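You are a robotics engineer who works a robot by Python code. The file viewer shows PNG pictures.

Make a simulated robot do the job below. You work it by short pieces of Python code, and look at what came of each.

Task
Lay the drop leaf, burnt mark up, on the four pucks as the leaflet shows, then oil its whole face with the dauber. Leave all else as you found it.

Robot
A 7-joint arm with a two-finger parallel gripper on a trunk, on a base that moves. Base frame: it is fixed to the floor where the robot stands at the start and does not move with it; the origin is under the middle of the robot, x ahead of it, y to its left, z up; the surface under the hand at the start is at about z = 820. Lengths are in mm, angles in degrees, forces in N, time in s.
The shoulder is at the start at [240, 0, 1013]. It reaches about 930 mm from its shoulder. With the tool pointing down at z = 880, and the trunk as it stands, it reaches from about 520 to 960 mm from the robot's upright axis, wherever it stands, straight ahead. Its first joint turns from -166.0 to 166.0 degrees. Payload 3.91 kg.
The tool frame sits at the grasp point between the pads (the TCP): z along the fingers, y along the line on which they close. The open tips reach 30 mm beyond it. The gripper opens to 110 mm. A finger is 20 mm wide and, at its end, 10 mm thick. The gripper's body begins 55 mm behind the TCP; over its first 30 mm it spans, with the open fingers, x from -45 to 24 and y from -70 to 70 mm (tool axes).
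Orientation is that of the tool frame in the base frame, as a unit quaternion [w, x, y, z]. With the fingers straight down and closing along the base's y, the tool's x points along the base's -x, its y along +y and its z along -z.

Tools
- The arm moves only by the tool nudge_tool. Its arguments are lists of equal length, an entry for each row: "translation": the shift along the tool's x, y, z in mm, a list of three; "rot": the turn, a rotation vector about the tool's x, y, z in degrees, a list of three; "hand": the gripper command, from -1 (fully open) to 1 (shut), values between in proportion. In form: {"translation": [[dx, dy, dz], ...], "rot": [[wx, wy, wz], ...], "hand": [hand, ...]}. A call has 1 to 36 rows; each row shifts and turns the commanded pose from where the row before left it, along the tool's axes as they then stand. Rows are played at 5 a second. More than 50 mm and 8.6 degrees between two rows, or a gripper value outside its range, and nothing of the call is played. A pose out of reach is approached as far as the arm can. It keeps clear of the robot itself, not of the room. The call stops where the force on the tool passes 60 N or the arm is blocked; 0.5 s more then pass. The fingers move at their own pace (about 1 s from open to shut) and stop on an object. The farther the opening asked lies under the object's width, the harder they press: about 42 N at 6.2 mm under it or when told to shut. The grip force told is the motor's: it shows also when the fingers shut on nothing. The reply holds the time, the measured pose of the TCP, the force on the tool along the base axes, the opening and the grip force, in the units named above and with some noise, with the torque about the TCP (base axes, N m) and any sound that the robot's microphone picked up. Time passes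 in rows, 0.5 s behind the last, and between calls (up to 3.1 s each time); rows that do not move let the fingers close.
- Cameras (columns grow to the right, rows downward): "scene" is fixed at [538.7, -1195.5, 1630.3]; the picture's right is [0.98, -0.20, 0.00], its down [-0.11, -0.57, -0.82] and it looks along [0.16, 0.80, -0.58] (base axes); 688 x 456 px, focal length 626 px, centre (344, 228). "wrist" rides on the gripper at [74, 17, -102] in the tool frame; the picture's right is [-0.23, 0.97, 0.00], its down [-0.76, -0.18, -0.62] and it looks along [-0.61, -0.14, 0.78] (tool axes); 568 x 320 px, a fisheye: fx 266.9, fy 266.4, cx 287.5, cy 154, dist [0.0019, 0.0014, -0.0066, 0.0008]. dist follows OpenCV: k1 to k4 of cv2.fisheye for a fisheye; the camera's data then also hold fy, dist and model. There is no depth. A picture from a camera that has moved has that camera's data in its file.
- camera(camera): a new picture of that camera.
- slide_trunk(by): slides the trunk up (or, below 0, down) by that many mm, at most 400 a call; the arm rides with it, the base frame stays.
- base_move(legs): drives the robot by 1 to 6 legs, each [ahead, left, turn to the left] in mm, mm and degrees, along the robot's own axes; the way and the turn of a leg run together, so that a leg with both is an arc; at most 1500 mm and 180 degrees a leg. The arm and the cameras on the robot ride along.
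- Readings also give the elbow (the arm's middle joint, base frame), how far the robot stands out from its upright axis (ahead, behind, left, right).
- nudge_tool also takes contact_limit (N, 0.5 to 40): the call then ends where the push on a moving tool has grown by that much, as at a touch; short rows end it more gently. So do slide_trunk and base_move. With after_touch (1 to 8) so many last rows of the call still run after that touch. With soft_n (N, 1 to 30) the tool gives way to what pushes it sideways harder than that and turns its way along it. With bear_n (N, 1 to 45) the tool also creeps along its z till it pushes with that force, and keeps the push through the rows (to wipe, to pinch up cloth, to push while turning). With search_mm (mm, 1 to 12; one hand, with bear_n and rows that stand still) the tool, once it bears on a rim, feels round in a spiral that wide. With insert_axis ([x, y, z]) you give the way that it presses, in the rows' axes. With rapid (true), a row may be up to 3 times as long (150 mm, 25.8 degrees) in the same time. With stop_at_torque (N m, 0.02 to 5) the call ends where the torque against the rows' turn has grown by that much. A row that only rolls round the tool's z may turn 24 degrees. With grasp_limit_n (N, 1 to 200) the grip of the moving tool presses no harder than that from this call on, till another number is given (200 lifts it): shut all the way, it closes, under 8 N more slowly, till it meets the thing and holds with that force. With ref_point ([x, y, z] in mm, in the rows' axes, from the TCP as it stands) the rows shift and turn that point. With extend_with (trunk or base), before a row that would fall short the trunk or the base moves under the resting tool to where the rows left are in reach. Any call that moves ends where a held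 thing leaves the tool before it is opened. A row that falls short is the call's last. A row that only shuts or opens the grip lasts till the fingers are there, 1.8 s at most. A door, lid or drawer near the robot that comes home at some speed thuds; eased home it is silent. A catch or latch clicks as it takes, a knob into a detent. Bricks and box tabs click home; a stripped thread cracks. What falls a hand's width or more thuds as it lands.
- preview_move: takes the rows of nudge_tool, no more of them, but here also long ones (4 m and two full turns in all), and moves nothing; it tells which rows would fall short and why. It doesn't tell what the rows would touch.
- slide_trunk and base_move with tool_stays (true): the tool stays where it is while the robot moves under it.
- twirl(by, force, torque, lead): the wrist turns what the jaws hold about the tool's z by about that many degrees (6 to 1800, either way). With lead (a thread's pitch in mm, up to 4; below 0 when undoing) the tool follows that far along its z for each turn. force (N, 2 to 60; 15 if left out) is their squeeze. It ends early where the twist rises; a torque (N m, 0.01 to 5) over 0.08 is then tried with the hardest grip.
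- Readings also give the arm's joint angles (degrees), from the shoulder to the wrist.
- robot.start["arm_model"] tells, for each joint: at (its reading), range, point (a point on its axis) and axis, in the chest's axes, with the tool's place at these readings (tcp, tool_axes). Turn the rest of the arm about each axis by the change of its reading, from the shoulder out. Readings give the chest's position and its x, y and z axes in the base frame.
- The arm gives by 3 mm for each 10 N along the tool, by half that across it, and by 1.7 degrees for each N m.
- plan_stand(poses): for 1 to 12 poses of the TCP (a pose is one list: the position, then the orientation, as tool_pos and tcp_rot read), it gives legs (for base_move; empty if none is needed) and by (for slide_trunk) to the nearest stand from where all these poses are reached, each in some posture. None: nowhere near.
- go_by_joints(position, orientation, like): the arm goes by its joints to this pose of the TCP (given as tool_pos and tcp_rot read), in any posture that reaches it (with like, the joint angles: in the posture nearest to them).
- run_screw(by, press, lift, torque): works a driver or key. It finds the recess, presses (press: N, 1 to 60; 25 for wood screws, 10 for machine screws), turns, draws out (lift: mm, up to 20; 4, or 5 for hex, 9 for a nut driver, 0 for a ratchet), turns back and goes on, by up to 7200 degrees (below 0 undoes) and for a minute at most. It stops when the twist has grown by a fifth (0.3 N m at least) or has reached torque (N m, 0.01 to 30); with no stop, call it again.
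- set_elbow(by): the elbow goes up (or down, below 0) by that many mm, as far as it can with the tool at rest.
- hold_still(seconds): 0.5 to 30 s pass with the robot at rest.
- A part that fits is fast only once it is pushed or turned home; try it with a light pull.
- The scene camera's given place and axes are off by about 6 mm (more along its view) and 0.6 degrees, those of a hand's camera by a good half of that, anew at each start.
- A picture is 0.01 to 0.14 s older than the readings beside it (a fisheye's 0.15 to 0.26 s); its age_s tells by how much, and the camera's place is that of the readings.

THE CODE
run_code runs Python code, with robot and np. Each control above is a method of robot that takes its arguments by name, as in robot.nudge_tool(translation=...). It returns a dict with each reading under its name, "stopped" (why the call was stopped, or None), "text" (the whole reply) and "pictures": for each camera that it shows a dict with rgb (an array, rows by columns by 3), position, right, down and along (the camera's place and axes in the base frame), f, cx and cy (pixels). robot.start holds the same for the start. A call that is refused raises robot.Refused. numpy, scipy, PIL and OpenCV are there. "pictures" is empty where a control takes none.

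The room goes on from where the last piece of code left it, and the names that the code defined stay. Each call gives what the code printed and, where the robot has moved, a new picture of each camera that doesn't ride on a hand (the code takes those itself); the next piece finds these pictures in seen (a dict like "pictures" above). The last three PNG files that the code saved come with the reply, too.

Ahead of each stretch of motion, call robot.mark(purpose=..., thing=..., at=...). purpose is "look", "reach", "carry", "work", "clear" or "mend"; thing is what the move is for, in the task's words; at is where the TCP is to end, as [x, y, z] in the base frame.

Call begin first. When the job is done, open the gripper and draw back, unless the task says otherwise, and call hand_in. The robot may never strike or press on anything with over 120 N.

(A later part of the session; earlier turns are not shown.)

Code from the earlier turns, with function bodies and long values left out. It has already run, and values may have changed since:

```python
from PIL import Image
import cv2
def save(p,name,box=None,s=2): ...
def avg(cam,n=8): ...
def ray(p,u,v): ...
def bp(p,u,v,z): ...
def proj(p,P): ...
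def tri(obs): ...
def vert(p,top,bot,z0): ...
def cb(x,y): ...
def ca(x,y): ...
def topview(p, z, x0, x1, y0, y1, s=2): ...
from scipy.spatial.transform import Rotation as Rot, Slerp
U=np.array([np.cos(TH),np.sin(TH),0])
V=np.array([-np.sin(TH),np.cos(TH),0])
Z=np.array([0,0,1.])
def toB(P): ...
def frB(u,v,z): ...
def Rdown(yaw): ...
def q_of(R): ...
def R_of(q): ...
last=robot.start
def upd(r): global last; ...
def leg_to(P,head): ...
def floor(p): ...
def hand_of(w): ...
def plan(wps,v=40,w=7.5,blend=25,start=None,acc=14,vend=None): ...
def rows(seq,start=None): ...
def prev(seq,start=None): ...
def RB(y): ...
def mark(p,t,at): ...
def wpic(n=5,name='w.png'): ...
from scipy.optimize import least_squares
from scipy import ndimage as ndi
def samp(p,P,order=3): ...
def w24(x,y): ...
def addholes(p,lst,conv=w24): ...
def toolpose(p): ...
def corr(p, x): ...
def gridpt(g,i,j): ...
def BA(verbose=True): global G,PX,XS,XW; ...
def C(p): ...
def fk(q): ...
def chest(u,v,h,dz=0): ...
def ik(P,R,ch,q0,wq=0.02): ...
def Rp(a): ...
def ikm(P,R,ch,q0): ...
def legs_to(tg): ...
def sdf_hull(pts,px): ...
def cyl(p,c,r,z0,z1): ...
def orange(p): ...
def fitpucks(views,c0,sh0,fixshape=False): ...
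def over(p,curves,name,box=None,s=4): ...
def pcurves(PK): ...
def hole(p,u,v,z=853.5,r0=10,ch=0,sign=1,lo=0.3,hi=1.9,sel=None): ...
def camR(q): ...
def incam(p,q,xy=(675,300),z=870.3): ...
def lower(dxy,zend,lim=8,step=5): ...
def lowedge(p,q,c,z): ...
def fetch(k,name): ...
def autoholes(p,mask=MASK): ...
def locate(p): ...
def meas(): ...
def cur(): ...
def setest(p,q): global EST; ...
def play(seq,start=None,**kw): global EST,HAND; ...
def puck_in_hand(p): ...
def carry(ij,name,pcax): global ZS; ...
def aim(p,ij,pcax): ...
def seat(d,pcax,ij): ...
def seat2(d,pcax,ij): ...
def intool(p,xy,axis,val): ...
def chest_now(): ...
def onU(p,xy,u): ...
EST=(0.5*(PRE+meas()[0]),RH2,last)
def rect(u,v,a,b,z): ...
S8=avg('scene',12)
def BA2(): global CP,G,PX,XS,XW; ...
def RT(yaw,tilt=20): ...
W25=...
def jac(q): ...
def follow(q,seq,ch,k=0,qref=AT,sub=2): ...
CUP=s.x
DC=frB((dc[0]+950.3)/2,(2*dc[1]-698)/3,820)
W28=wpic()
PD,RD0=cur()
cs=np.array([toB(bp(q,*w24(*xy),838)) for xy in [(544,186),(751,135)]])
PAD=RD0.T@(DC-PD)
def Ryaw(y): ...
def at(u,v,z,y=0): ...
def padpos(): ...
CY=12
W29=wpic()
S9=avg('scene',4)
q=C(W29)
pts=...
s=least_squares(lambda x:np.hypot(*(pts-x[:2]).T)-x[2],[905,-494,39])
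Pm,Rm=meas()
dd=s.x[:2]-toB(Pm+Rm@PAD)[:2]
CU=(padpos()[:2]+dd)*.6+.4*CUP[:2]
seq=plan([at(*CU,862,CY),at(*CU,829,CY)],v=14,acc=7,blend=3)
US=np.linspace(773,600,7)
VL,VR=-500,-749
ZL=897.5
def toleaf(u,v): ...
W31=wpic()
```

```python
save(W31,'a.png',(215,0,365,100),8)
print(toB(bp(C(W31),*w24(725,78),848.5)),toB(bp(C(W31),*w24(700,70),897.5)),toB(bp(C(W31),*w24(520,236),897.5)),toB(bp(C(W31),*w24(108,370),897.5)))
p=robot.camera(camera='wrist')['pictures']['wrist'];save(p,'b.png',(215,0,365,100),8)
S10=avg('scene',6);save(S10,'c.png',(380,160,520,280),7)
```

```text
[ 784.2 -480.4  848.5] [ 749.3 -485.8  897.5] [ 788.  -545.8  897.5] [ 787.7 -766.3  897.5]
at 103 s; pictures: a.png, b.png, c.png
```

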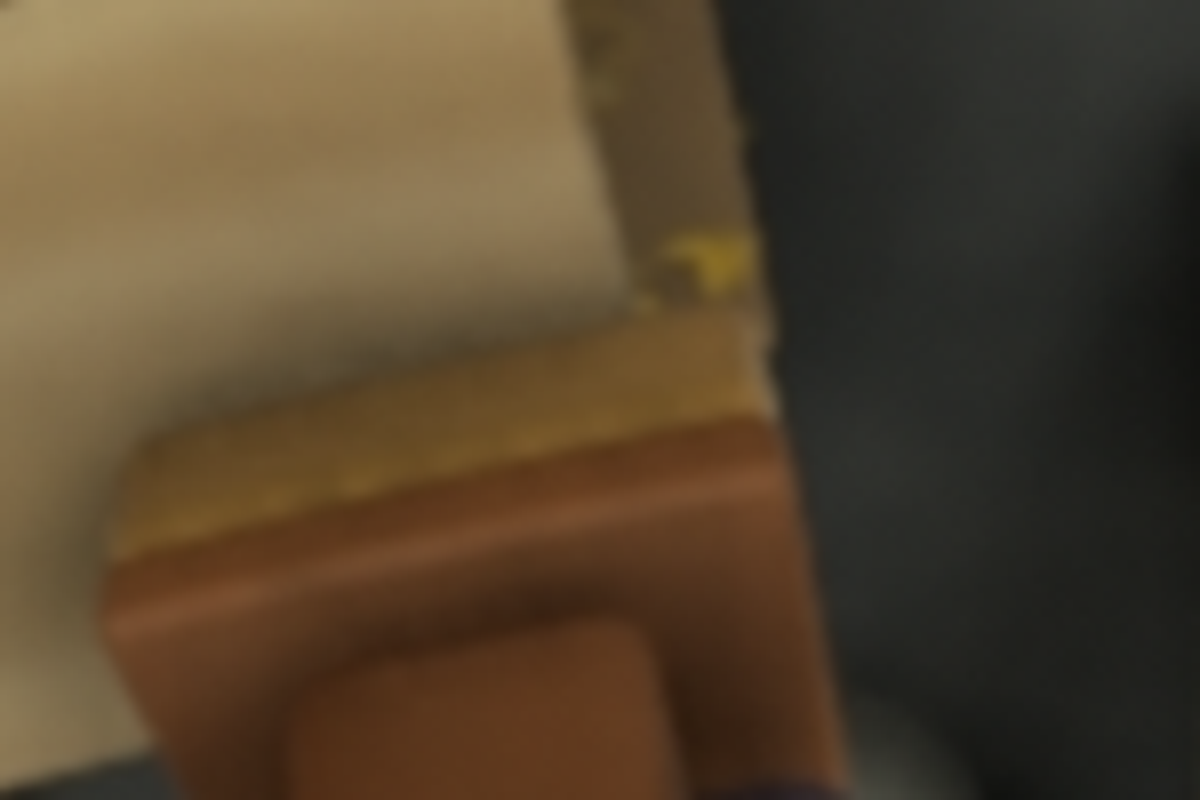

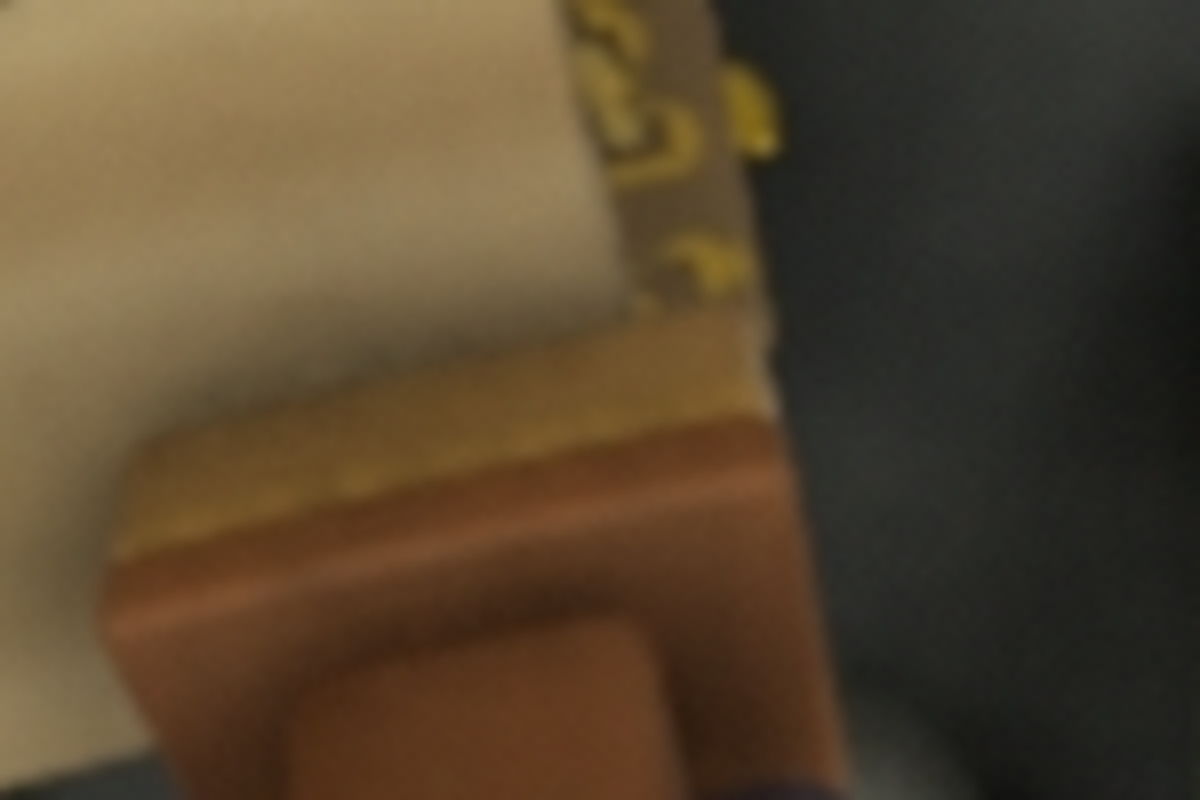

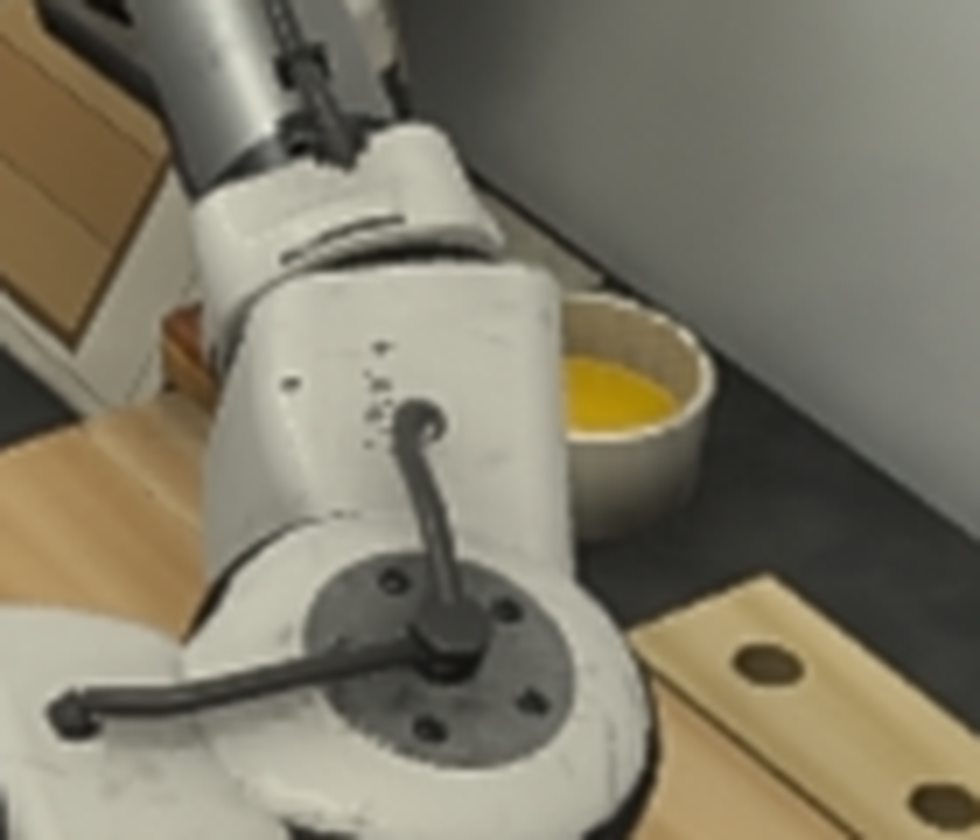

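```python
def wipe(pts,f=3,v=22):
    global EST
    P,R=cur();z=padpos()[2];R0=Ryaw(0)
    st=(P,R0)
    seq=plan([at(u,v_,z) for u,v_ in pts],v=v,acc=11,blend=8,start=st)
    mark('work','oil the leaf with the dauber',seq[-1][0]);print(len(seq),'rows')
    return play(seq,start=st,bear_n=f)
r=wipe([(744,-520),(744,-732),(715,-732),(715,-560)])
print(padpos(),r['text'][-300:])
W32=wpic(1)
```

```text
22 rows
stop: None | B [ 712.6 -562.6  962.5] F [0.5, -1.5, 2.7] T [-0.07, -0.04, 0.02] open 23.2 42.0 
  q [65.0, 76.5, -73.6, 112.3, 63.3, -103.6, 68.7] elbow [ 518.6 -879.2 1035.4] base [276.1, -784.1, 49.8] chest z 1109.6 t 108.0
   joints allow a turn about the tool's z of [110.0, -250.0]
   stops so far 1
[ 714.9 -562.6  899.9] ool's z of: [110.0, -250.0]
trunk travel left (down, up): [-624.0, 58.0]
robot x, y, heading: [276.1, -784.1, 49.8]
stands out: [780.0, 340.0, 340.0, 382.0]
chest position: [367.2, -676.8, 1109.6]
chest axes: [[0.6461, 0.7633, 0.0002], [-0.7633, 0.6461, 0.0], [-0.0002, -0.0001, 1.0]]
stops so far: 1
at 108 s; pictures: scene, w.png
```

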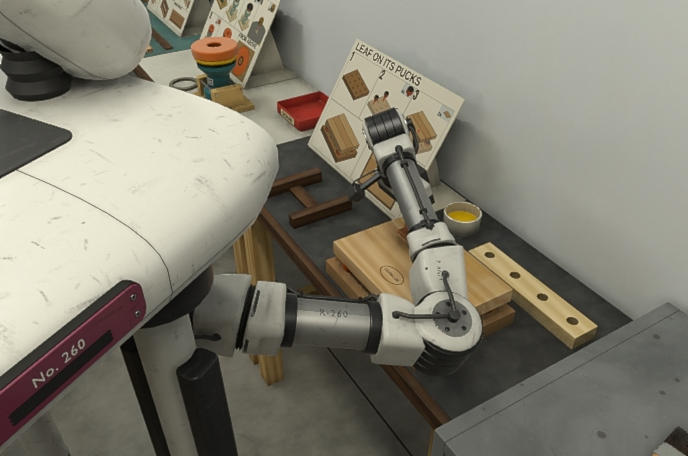

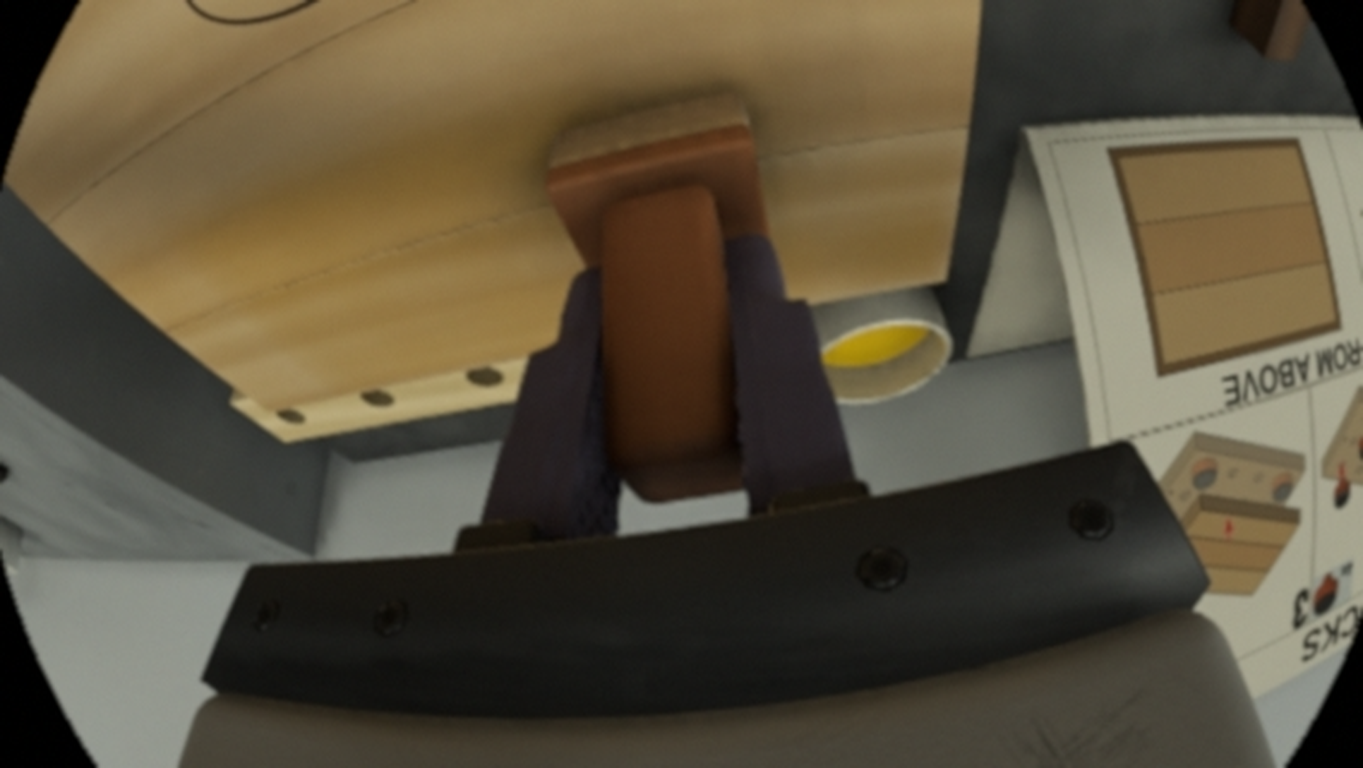

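```python
uu,vv=np.meshgrid(np.arange(800,575,-.5),np.arange(-470,-780,-.5),indexing='ij')
GP3=uu[...,None]*U+vv[...,None]*V+897.5*Z
def top(p): return samp(C(p),GP3,order=1)
def chroma(t): t=ndi.gaussian_filter(t,(2,2,0));return t[...,2]/(t[...,0]+1)
def oilmap(ps,name):
    out=[]
    for p in ps:
        t=top(p);c=chroma(t);m=cv2.applyColorMap((np.clip((0.68-c)/0.36,0,1)*255).astype(np.uint8),cv2.COLORMAP_TURBO)[...,::-1].copy();m[t.sum(-1)<60]=0
        im=np.concatenate([t.clip(0,255).astype(np.uint8),m],1)
        for u in range(600,800,25): cv2.putText(im,str(u),(622,int((800-u)*2)+4),0,.35,(255,255,255),1)
        for v in range(-500,-780,-50): cv2.putText(im,str(v),(620+int((-470-v)*2)-14,10),0,.35,(255,255,255),1)
        out.append(im)
    Image.fromarray(np.concatenate(out,0)).save(name)
oilmap([W25,W32],'a.png')
```

```text
at 108 s; pictures: a.png
```

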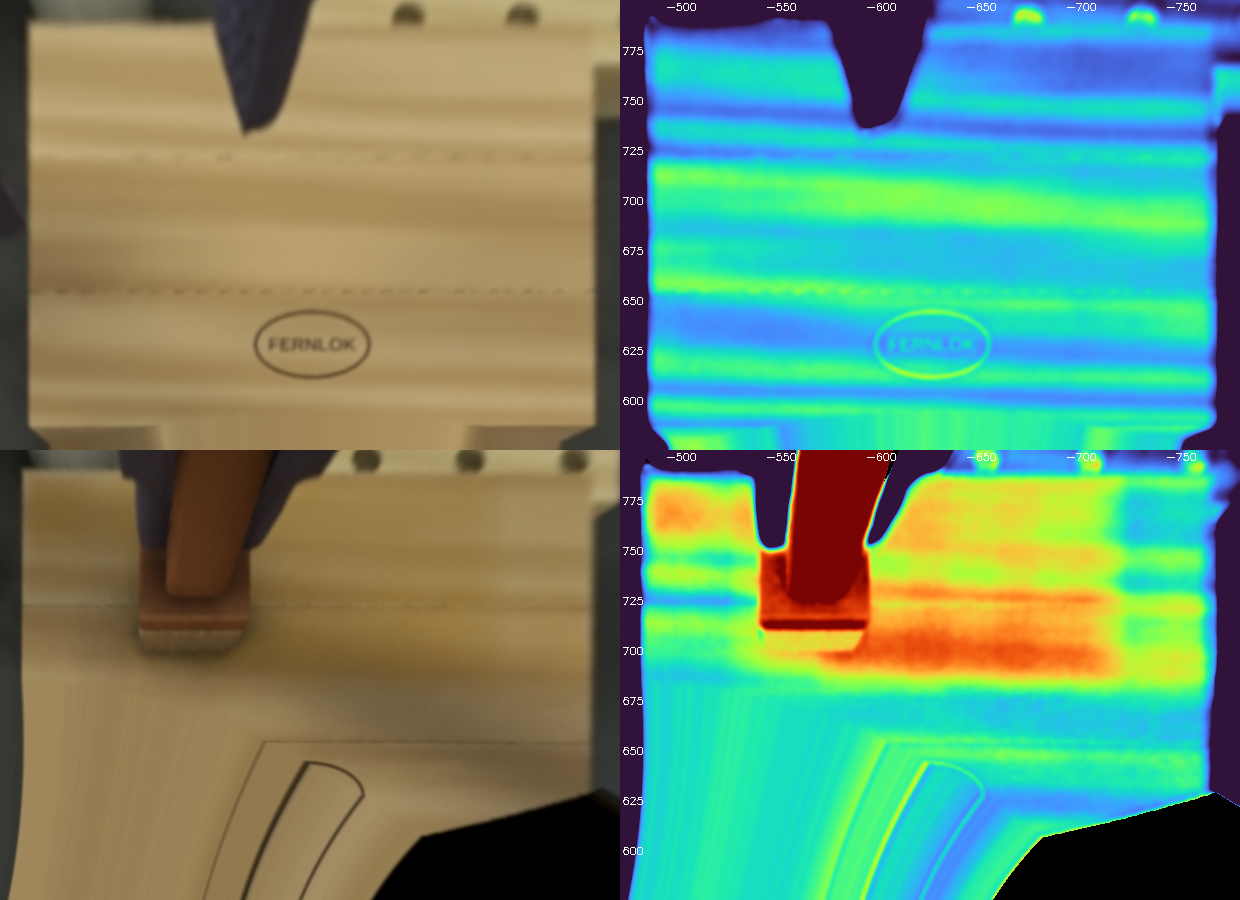

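```python
c0=chroma(top(W25));bad=(vv<-562)&(vv>-632)&(uu>728)
for i in range(c0.shape[0]):
    if bad[i].any(): j=np.where(bad[i])[0];c0[i,j]=np.linspace(c0[i,j[0]-2],c0[i,j[-1]+2],len(j))
cS=chroma(top(S8))
def oilmap(ps,name):
    out=[]
    for p in ps:
        t=top(p);c=chroma(t)/(c0 if p.get('model')=='fisheye' else cS);m=cv2.applyColorMap((np.clip((1.1-c)/0.55,0,1)*255).astype(np.uint8),cv2.COLORMAP_TURBO)[...,::-1].copy()
        uv=proj(C(p),GP3);o=(t.sum(-1)<60)|(uv[...,1]<0)|(uv[...,0]<0);m[o]=0;t[o]=0
        im=np.concatenate([t.clip(0,255).astype(np.uint8),m],1)
        for u in range(600,800,25): cv2.putText(im,str(u),(622,int((800-u)*2)+4),0,.35,(255,255,255),1)
        for v in range(-500,-780,-50): cv2.putText(im,str(v),(620+int((-470-v)*2)-14,10),0,.35,(255,255,255),1)
        out.append(im)
    Image.fromarray(np.concatenate(out,0)).save(name)
W32=wpic(4,'w.png')
oilmap([W32,seen['scene'] if 'scene' in seen else robot.camera(camera='scene')['pictures']['scene']],'a.png')
print(Rot.from_matrix(meas()[1]@Ryaw(0).T).as_rotvec(degrees=True)@np.array([U,V,Z]).T,toB(last['force']),toB(last['ft_torque'])*1000)
im=np.concatenate([np.asarray(p['rgb'])[25:215,215:335] for p in (W28,W31,W32)],1);save(im,'o.png',s=4)
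```

```text
[ 0.  -0.1  0.1] [-0.  -1.6  2.7] [-79.3 -14.6  20. ]
at 108 s; pictures: w.png, a.png, o.png
```

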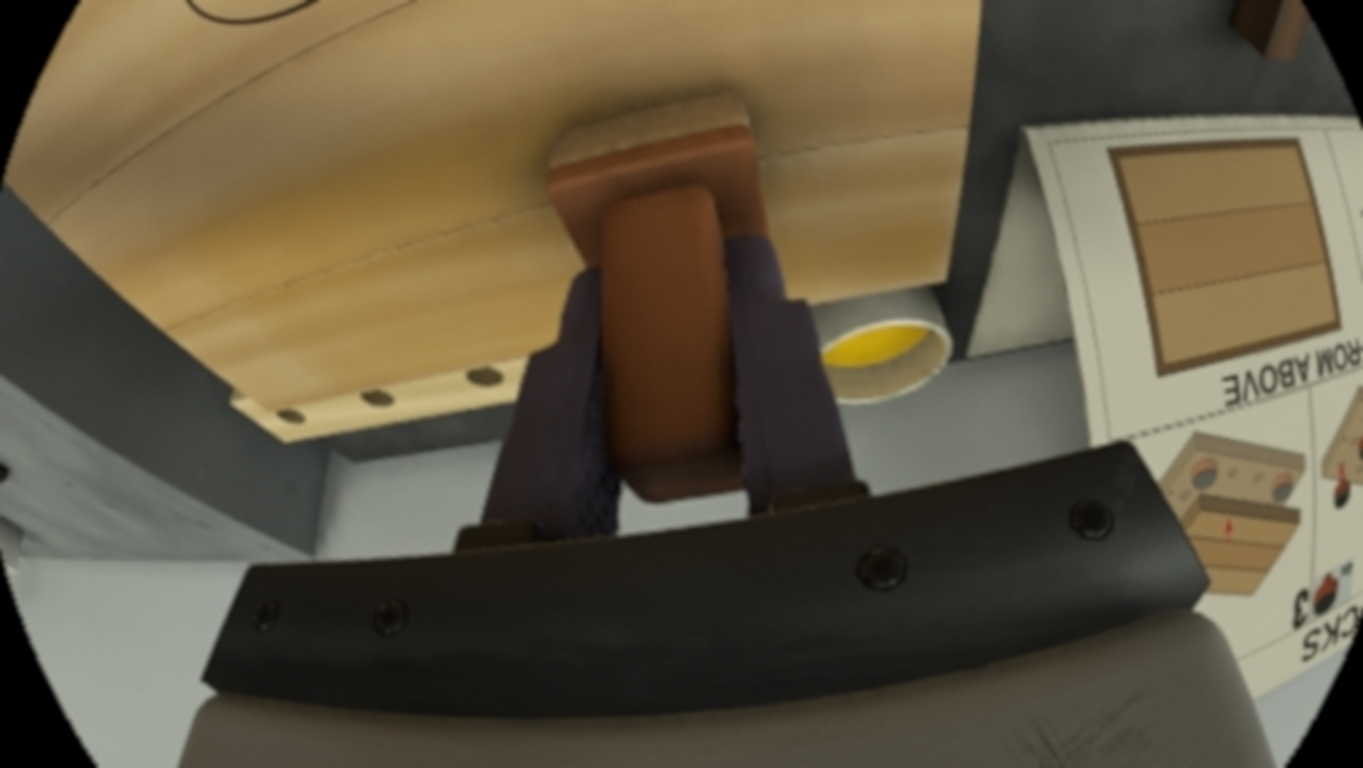

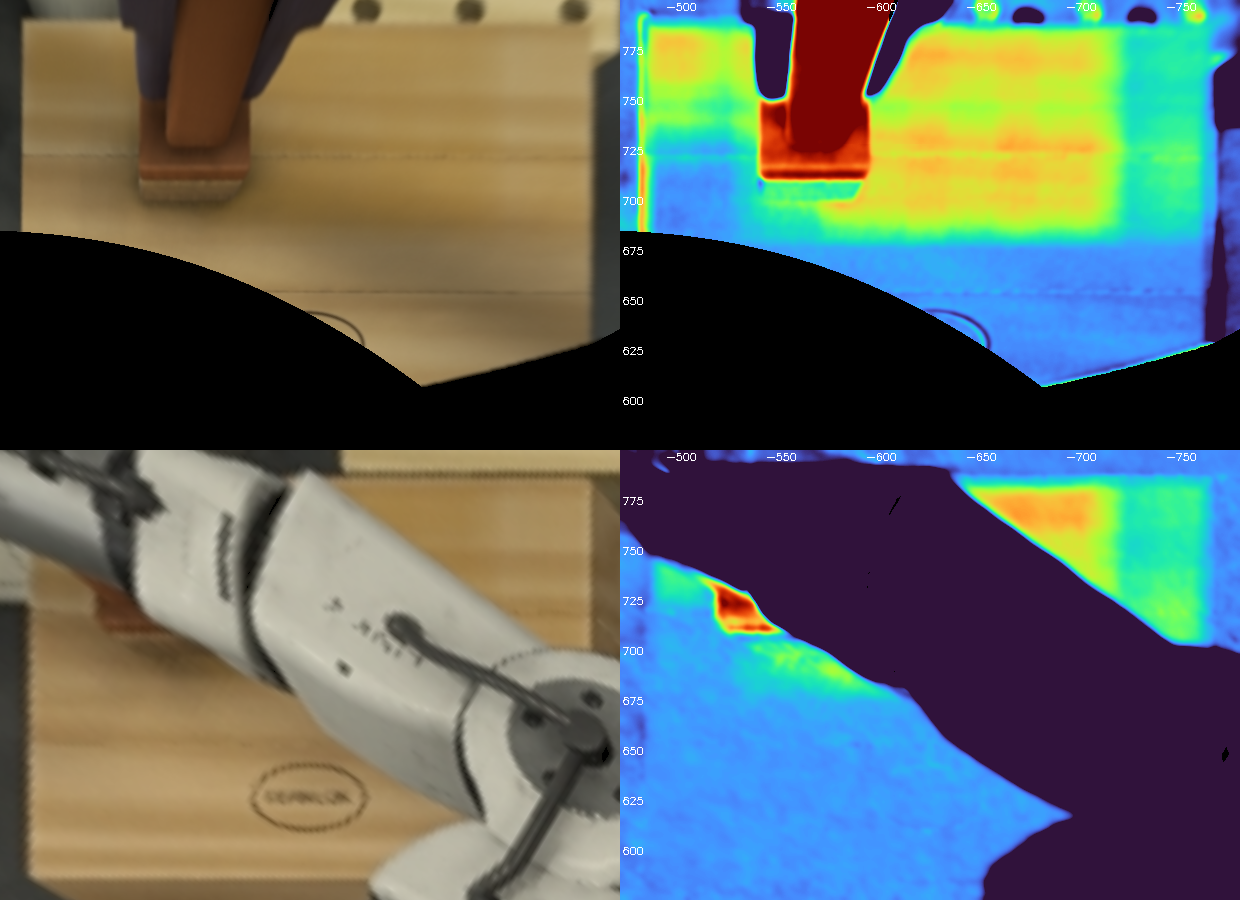

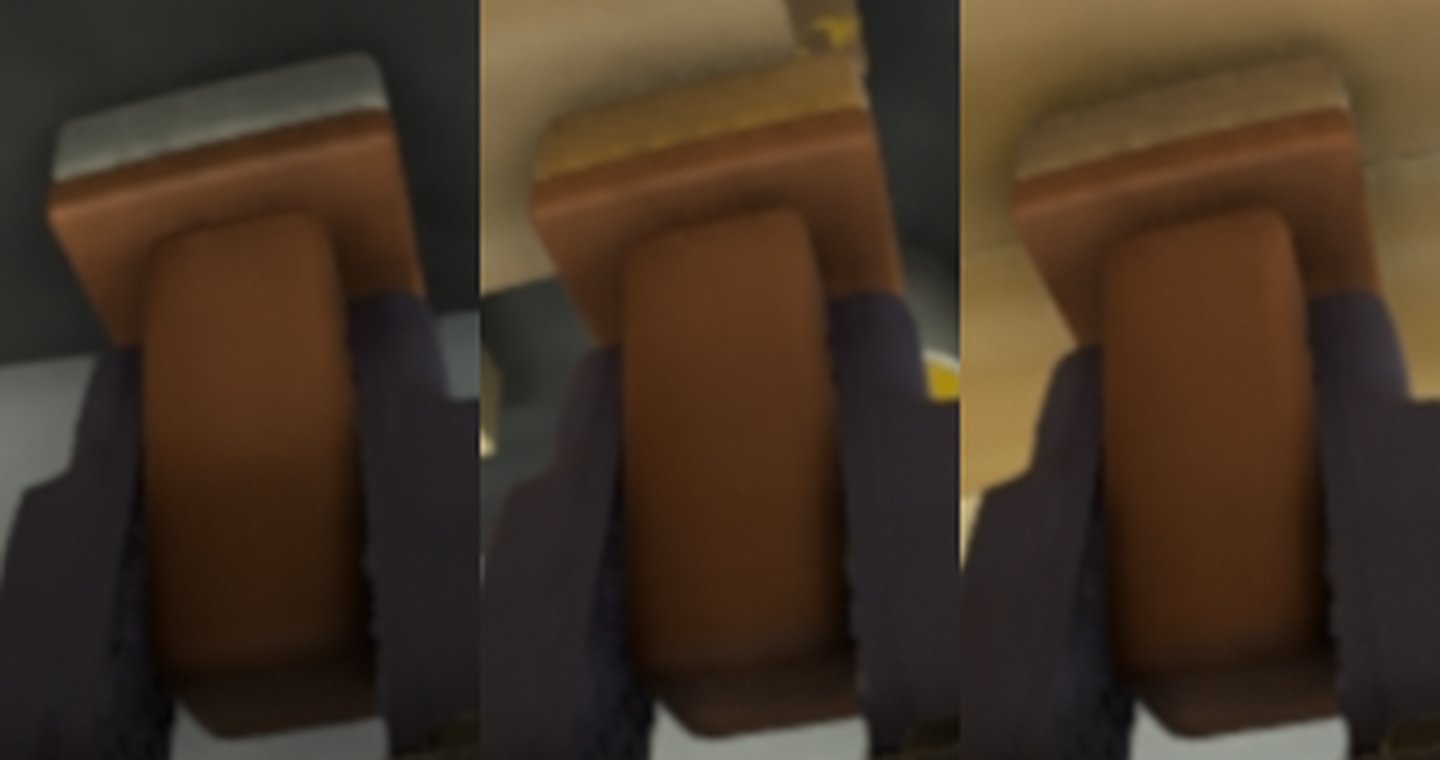

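```python
mark('work','oil the leaf with the dauber',cur()[0])
upd(robot.set_elbow(by=130))
if last['elbow'][2]>1075:
    r=wipe([(715,-508),(686,-508),(686,-741),(657,-741),(657,-508),(630,-508)])
    print(padpos())
    W33=wpic(3);oilmap([W33,robot.camera(camera='scene')['pictures']['scene']],'a.png')
```

```text
stop: None | B [ 713.2 -562.7  962.3] F [-0.3, 0.1, 4.4] T [-0.03, -0.07, -0.01] open 23.2 42.4 
  q [68.2, 97.2, -88.2, 112.3, 78.0, -83.6, 75.6] elbow [ 510.9 -901.2 1157.4] base [276.1, -784.0, 49.8] chest z 1111.3 t 109.2
   stops so far 1
29 rows
stop: None | B [ 629.7 -506.5  961.5] F [4.4, 2.2, 10.3] T [-0.06, -0.09, 0.0] open 23.2 42.5 
  q [61.8, 91.4, -83.9, 122.9, 74.1, -94.6, 90.1] elbow [ 536.2 -868.  1120.1] base [276.2, -784.0, 49.8] chest z 1111.4 t 115.4
   joints allow a turn about the tool's z of [90.0, -260.0]
   stops so far 1
[ 632.3 -506.4  898.9]
at 115 s; pictures: scene, w.png, a.png
```

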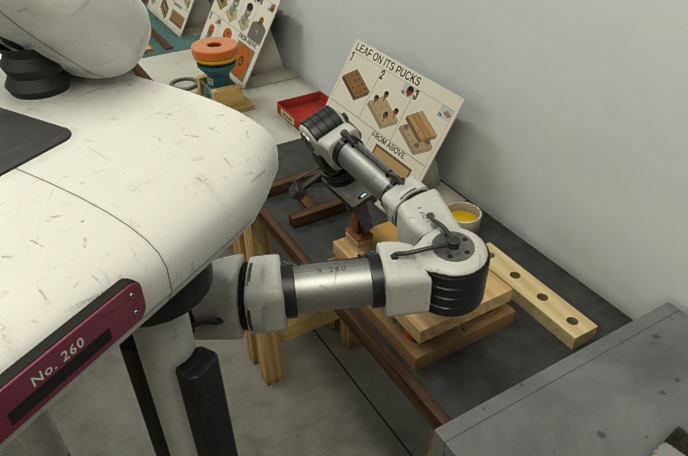

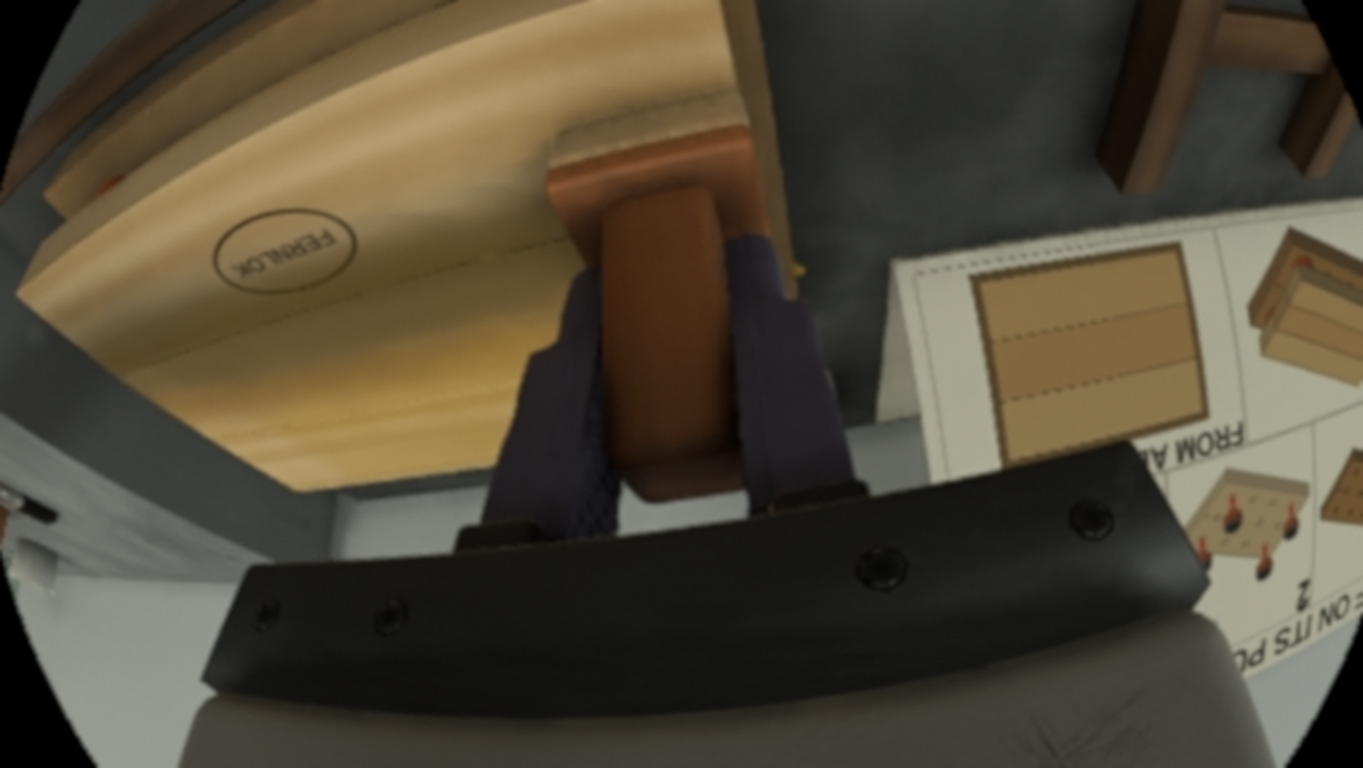

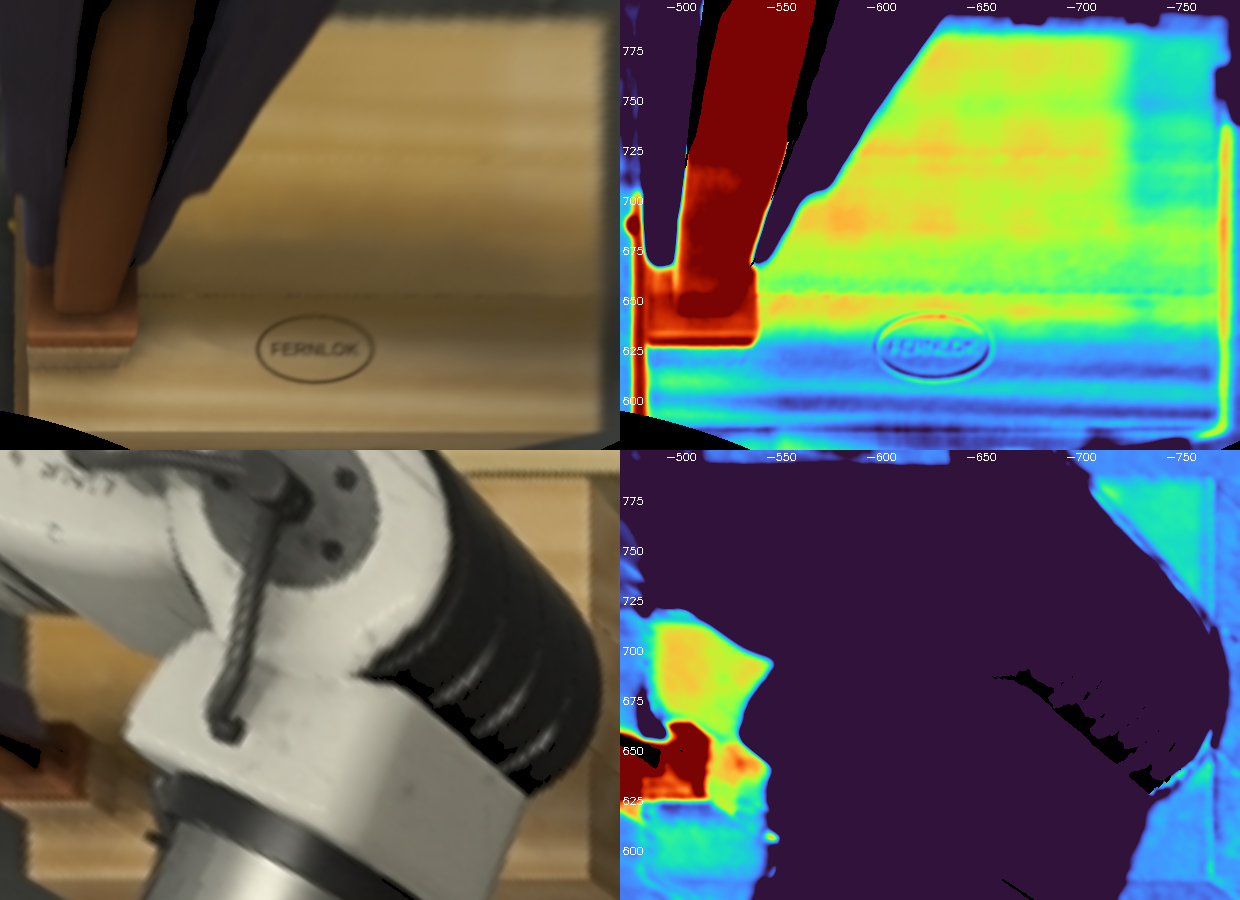

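```python
def felt(p):
    a=np.asarray(p['rgb'],float);c=np.mean([a[int(y/2.4),int(x/2.4)] for x,y in [(580,145),(610,138),(640,130),(670,123),(700,117),(725,112)]],0);return c.round(),round(c[2]/c[0],2)
r=wipe([(630,-742),(604,-742),(604,-507)])
print(padpos())
W34=wpic(3);oilmap([W34,robot.camera(camera='scene')['pictures']['scene']],'a.png')
print([felt(p) for p in (W28,W31,W32,W33,W34)])
```

```text
24 rows
stop: None | B [ 598.7 -507.7  962. ] F [0.7, -1.9, 2.9] T [-0.05, -0.02, 0.01] open 23.2 41.6 
  q [61.4, 86.8, -81.1, 127.7, 72.7, -100.9, 93.1] elbow [ 537.2 -863.2 1095.7] base [276.1, -784.1, 49.8] chest z 1111.2 t 120.6
   joints allow a turn about the tool's z of [80.0, -270.0]
   stops so far 1
[ 600.9 -507.9  899.4]
[(array([76., 76., 65.]), np.float64(0.86)), (array([107.,  79.,  40.]), np.float64(0.37)), (array([101.,  78.,  48.]), np.float64(0.47)), (array([112.,  90.,  60.]), np.float64(0.53)), (array([121., 104.,  76.]), np.float64(0.62))]
at 121 s; pictures: scene, w.png, a.png
```

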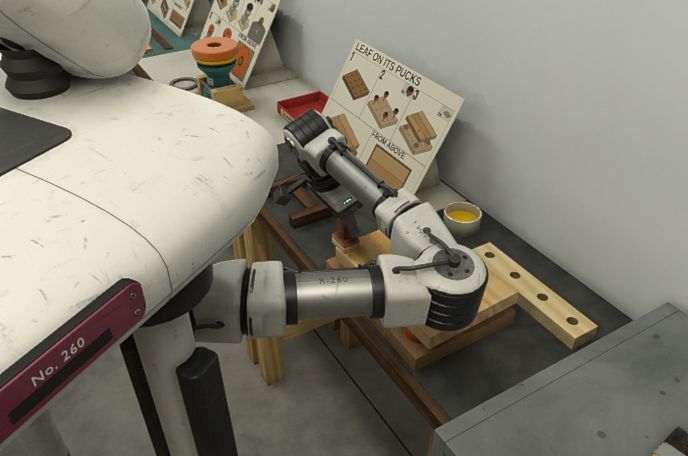

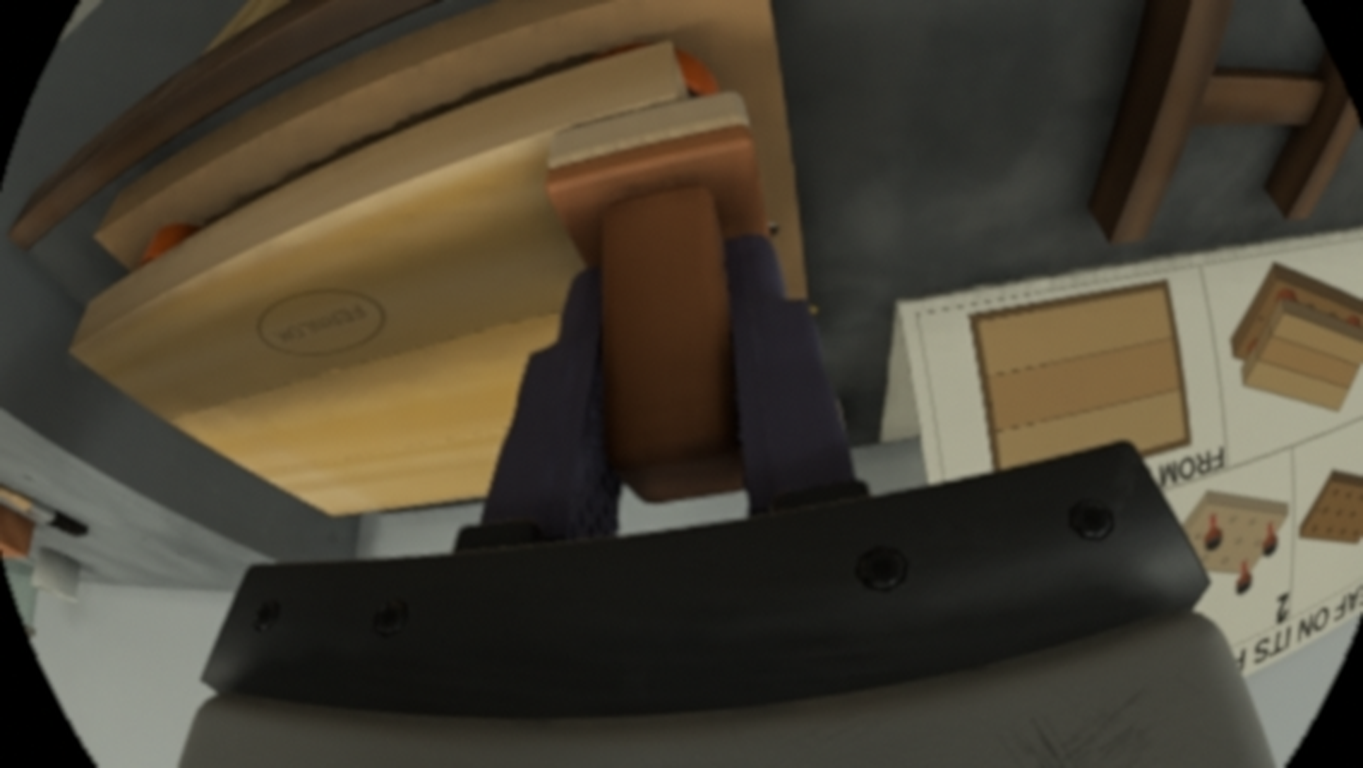

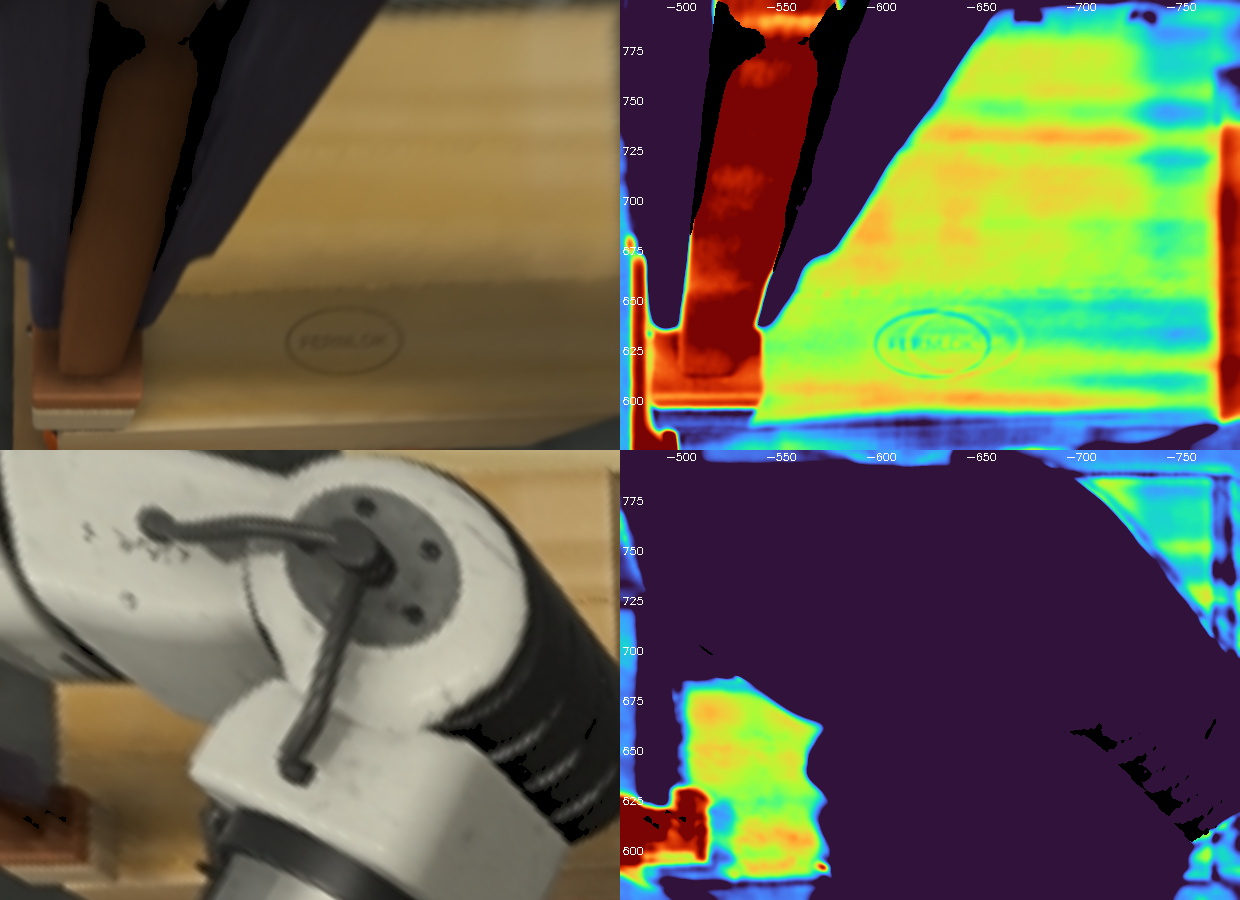

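```python
S11=avg('scene',8)
over(S11,[rect(686.5,-624.3,99.5,140.4,897),rect(G[0],G[1],110,150,847.5)],'a.png',(300,180,540,380),5)
q=C(W34)
print('leaf',[toB(bp(q,*w24(*xy),z))[:2] for xy,z in [((69,350),897.5),((334,516),897.5),((540,136),897.5),((672,41),869.5),((88,300),869.5),((321,322),897.5)]])
print('plate',[toB(bp(q,*w24(*xy),z))[:2] for xy,z in [((94,236),848.5),((771,10),848.5),((805,290),848.5)]])
q=C(W33)
print('before',[toB(bp(q,*w24(*xy),z))[:2] for xy,z in [((16,293),897.5),((298,491),897.5),((585,2),897.5),((722,5),897.5),((286,251),897.5),((44,195),848.5)]])
save(W34,'b.png',(0,0,345,230),4)
```

```text
leaf [array([ 594.1, -783.5]), array([ 798.5, -778. ]), array([ 585.2, -535.7]), array([ 583.9, -500.7]), array([ 593.2, -785.6]), array([ 628.9, -639.5])]
plate [array([ 576. , -772.4]), array([ 591.3, -471.2]), array([ 730.4, -472.7])]
before [array([ 584.4, -767.9]), array([ 789.4, -770.2]), array([ 584.6, -511.3]), array([ 593.1, -483.8]), array([ 625.2, -624.2]), array([ 573.4, -774. ])]
at 121 s; pictures: a.png, b.png
```

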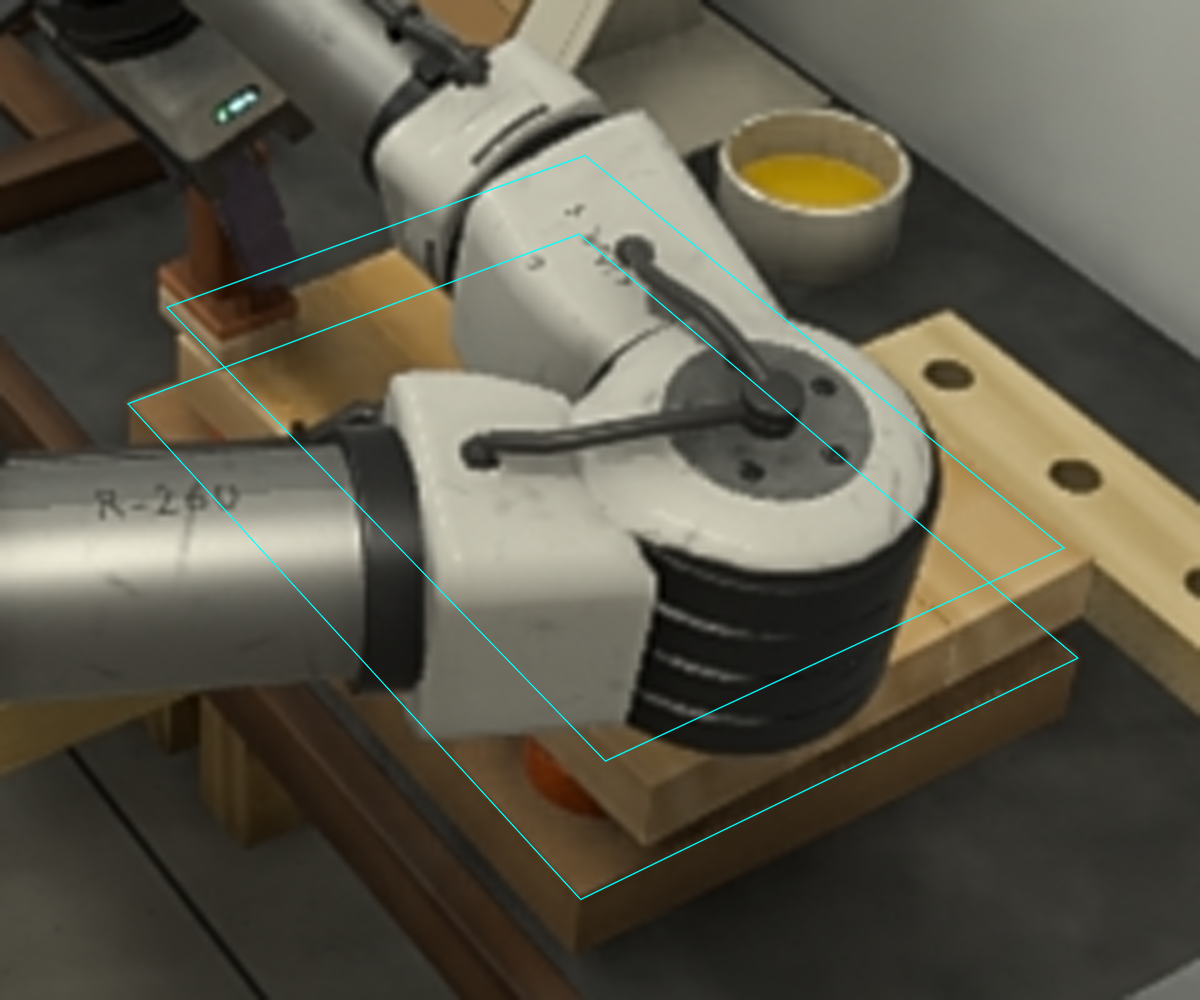

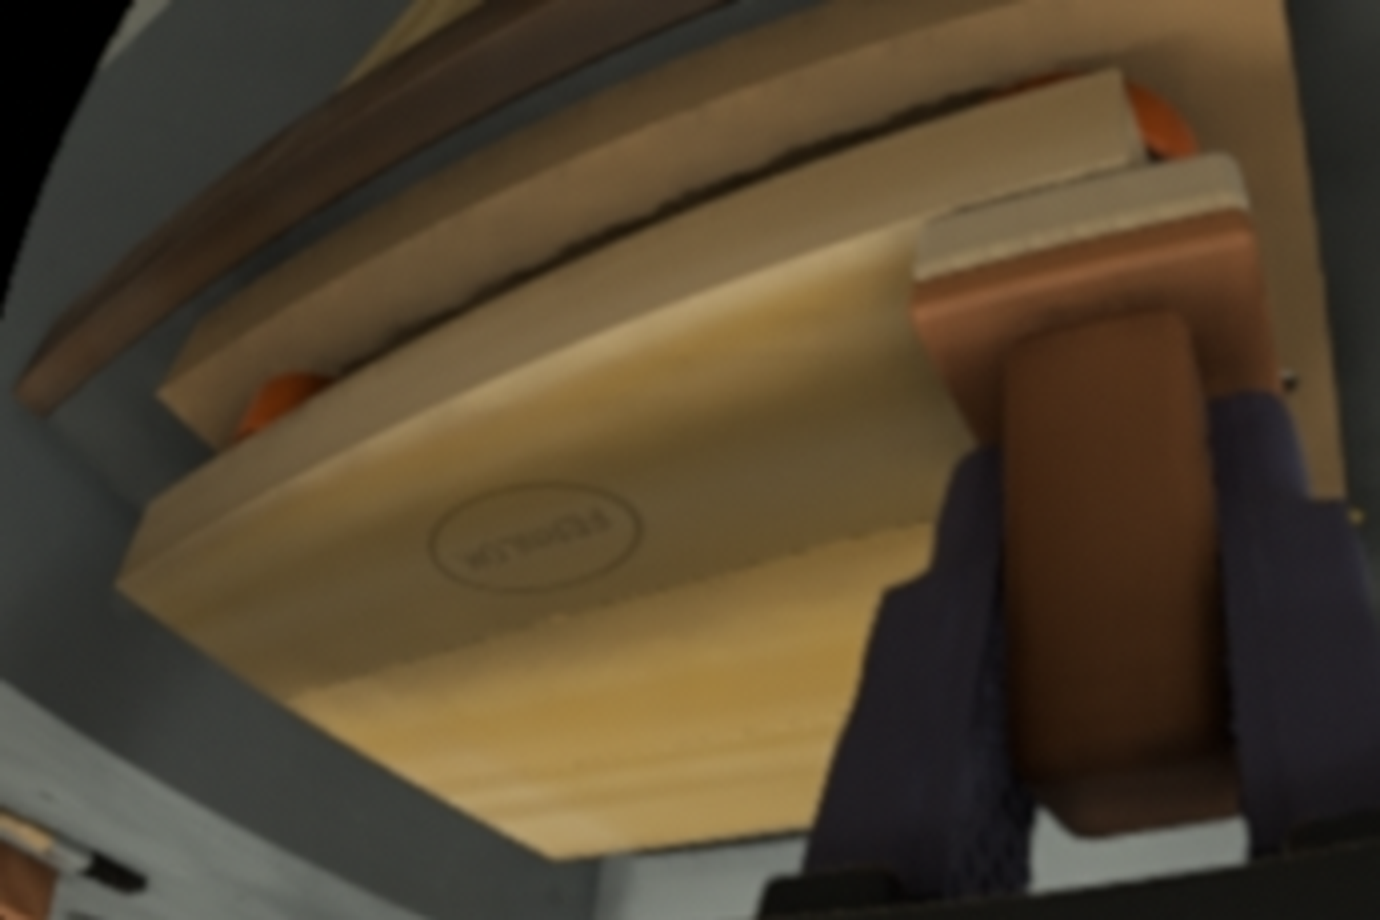

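```python
def s5(x,y): return (300+(x+.5)/5-.5,180+(y+.5)/5-.5)
def leafpose(p,cs,z=897):
    loc={'FL':(-1,1),'FR':(-1,-1),'RR':(1,-1),'RL':(1,1)};ob={k:toB(bp(C(p),*s5(*xy),z))[:2] for k,xy in cs.items()}
    def f(x):
        a=np.radians(x[2]);M=np.array([[np.cos(a),-np.sin(a)],[np.sin(a),np.cos(a)]])
        return np.concatenate([x[:2]+M@(np.array(loc[k])*[99.5,140.6])-o for k,o in ob.items()])
    s=least_squares(f,[685,-624,0]);print(s.x,s.fun);return s.x
L0=leafpose(S8,dict(FL=(165,309),FR=(602,762),RR=(1060,549),RL=(585,154)))
L1=leafpose(S11,dict(FL=(178,335),FR=(651,787),RR=(1091,560)))
uP=L1[0]+22;vP=L1[1]-140.6-23-7
mark('mend','drop leaf, slid on the pucks',at(uP,vP,876)[0])
p=padpos()
seq=plan([at(p[0],p[1]-3,922),at(uP,vP,922),at(uP,vP,876)],v=40,acc=10,blend=16);prev(seq)
play(seq);W35=wpic(4);S12=avg('scene',6)
over(S12,[rect(L0[0],L0[1],99.5,140.6,897)],'a.png',(300,180,540,380),5)
```

```text
[ 685.7 -624.4   -0.1] [ 0.5  1.1  0.1 -0.1  0.6 -0.5 -1.3 -0.5]
[ 686.2 -637.8    2.1] [-0.2  0.5 -0.8 -0.2  1.1 -0.3]
13 every row is in reach
stop: None | B [ 706.7 -807.9  936.1] F [-0.3, 0.0, 1.3] T [-0.01, 0.02, 0.02] open 23.2 42.7 
  q [100.9, 81.0, -81.5, 116.5, 71.6, -87.2, 43.8] elbow [  360.2 -1032.7  1059. ] base [276.1, -784.1, 49.8] chest z 1111.2 t 123.6
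   joints allow a turn about the tool's z of [140.0, -220.0]
   stops so far 1
at 124 s; pictures: scene, w.png, a.png
```

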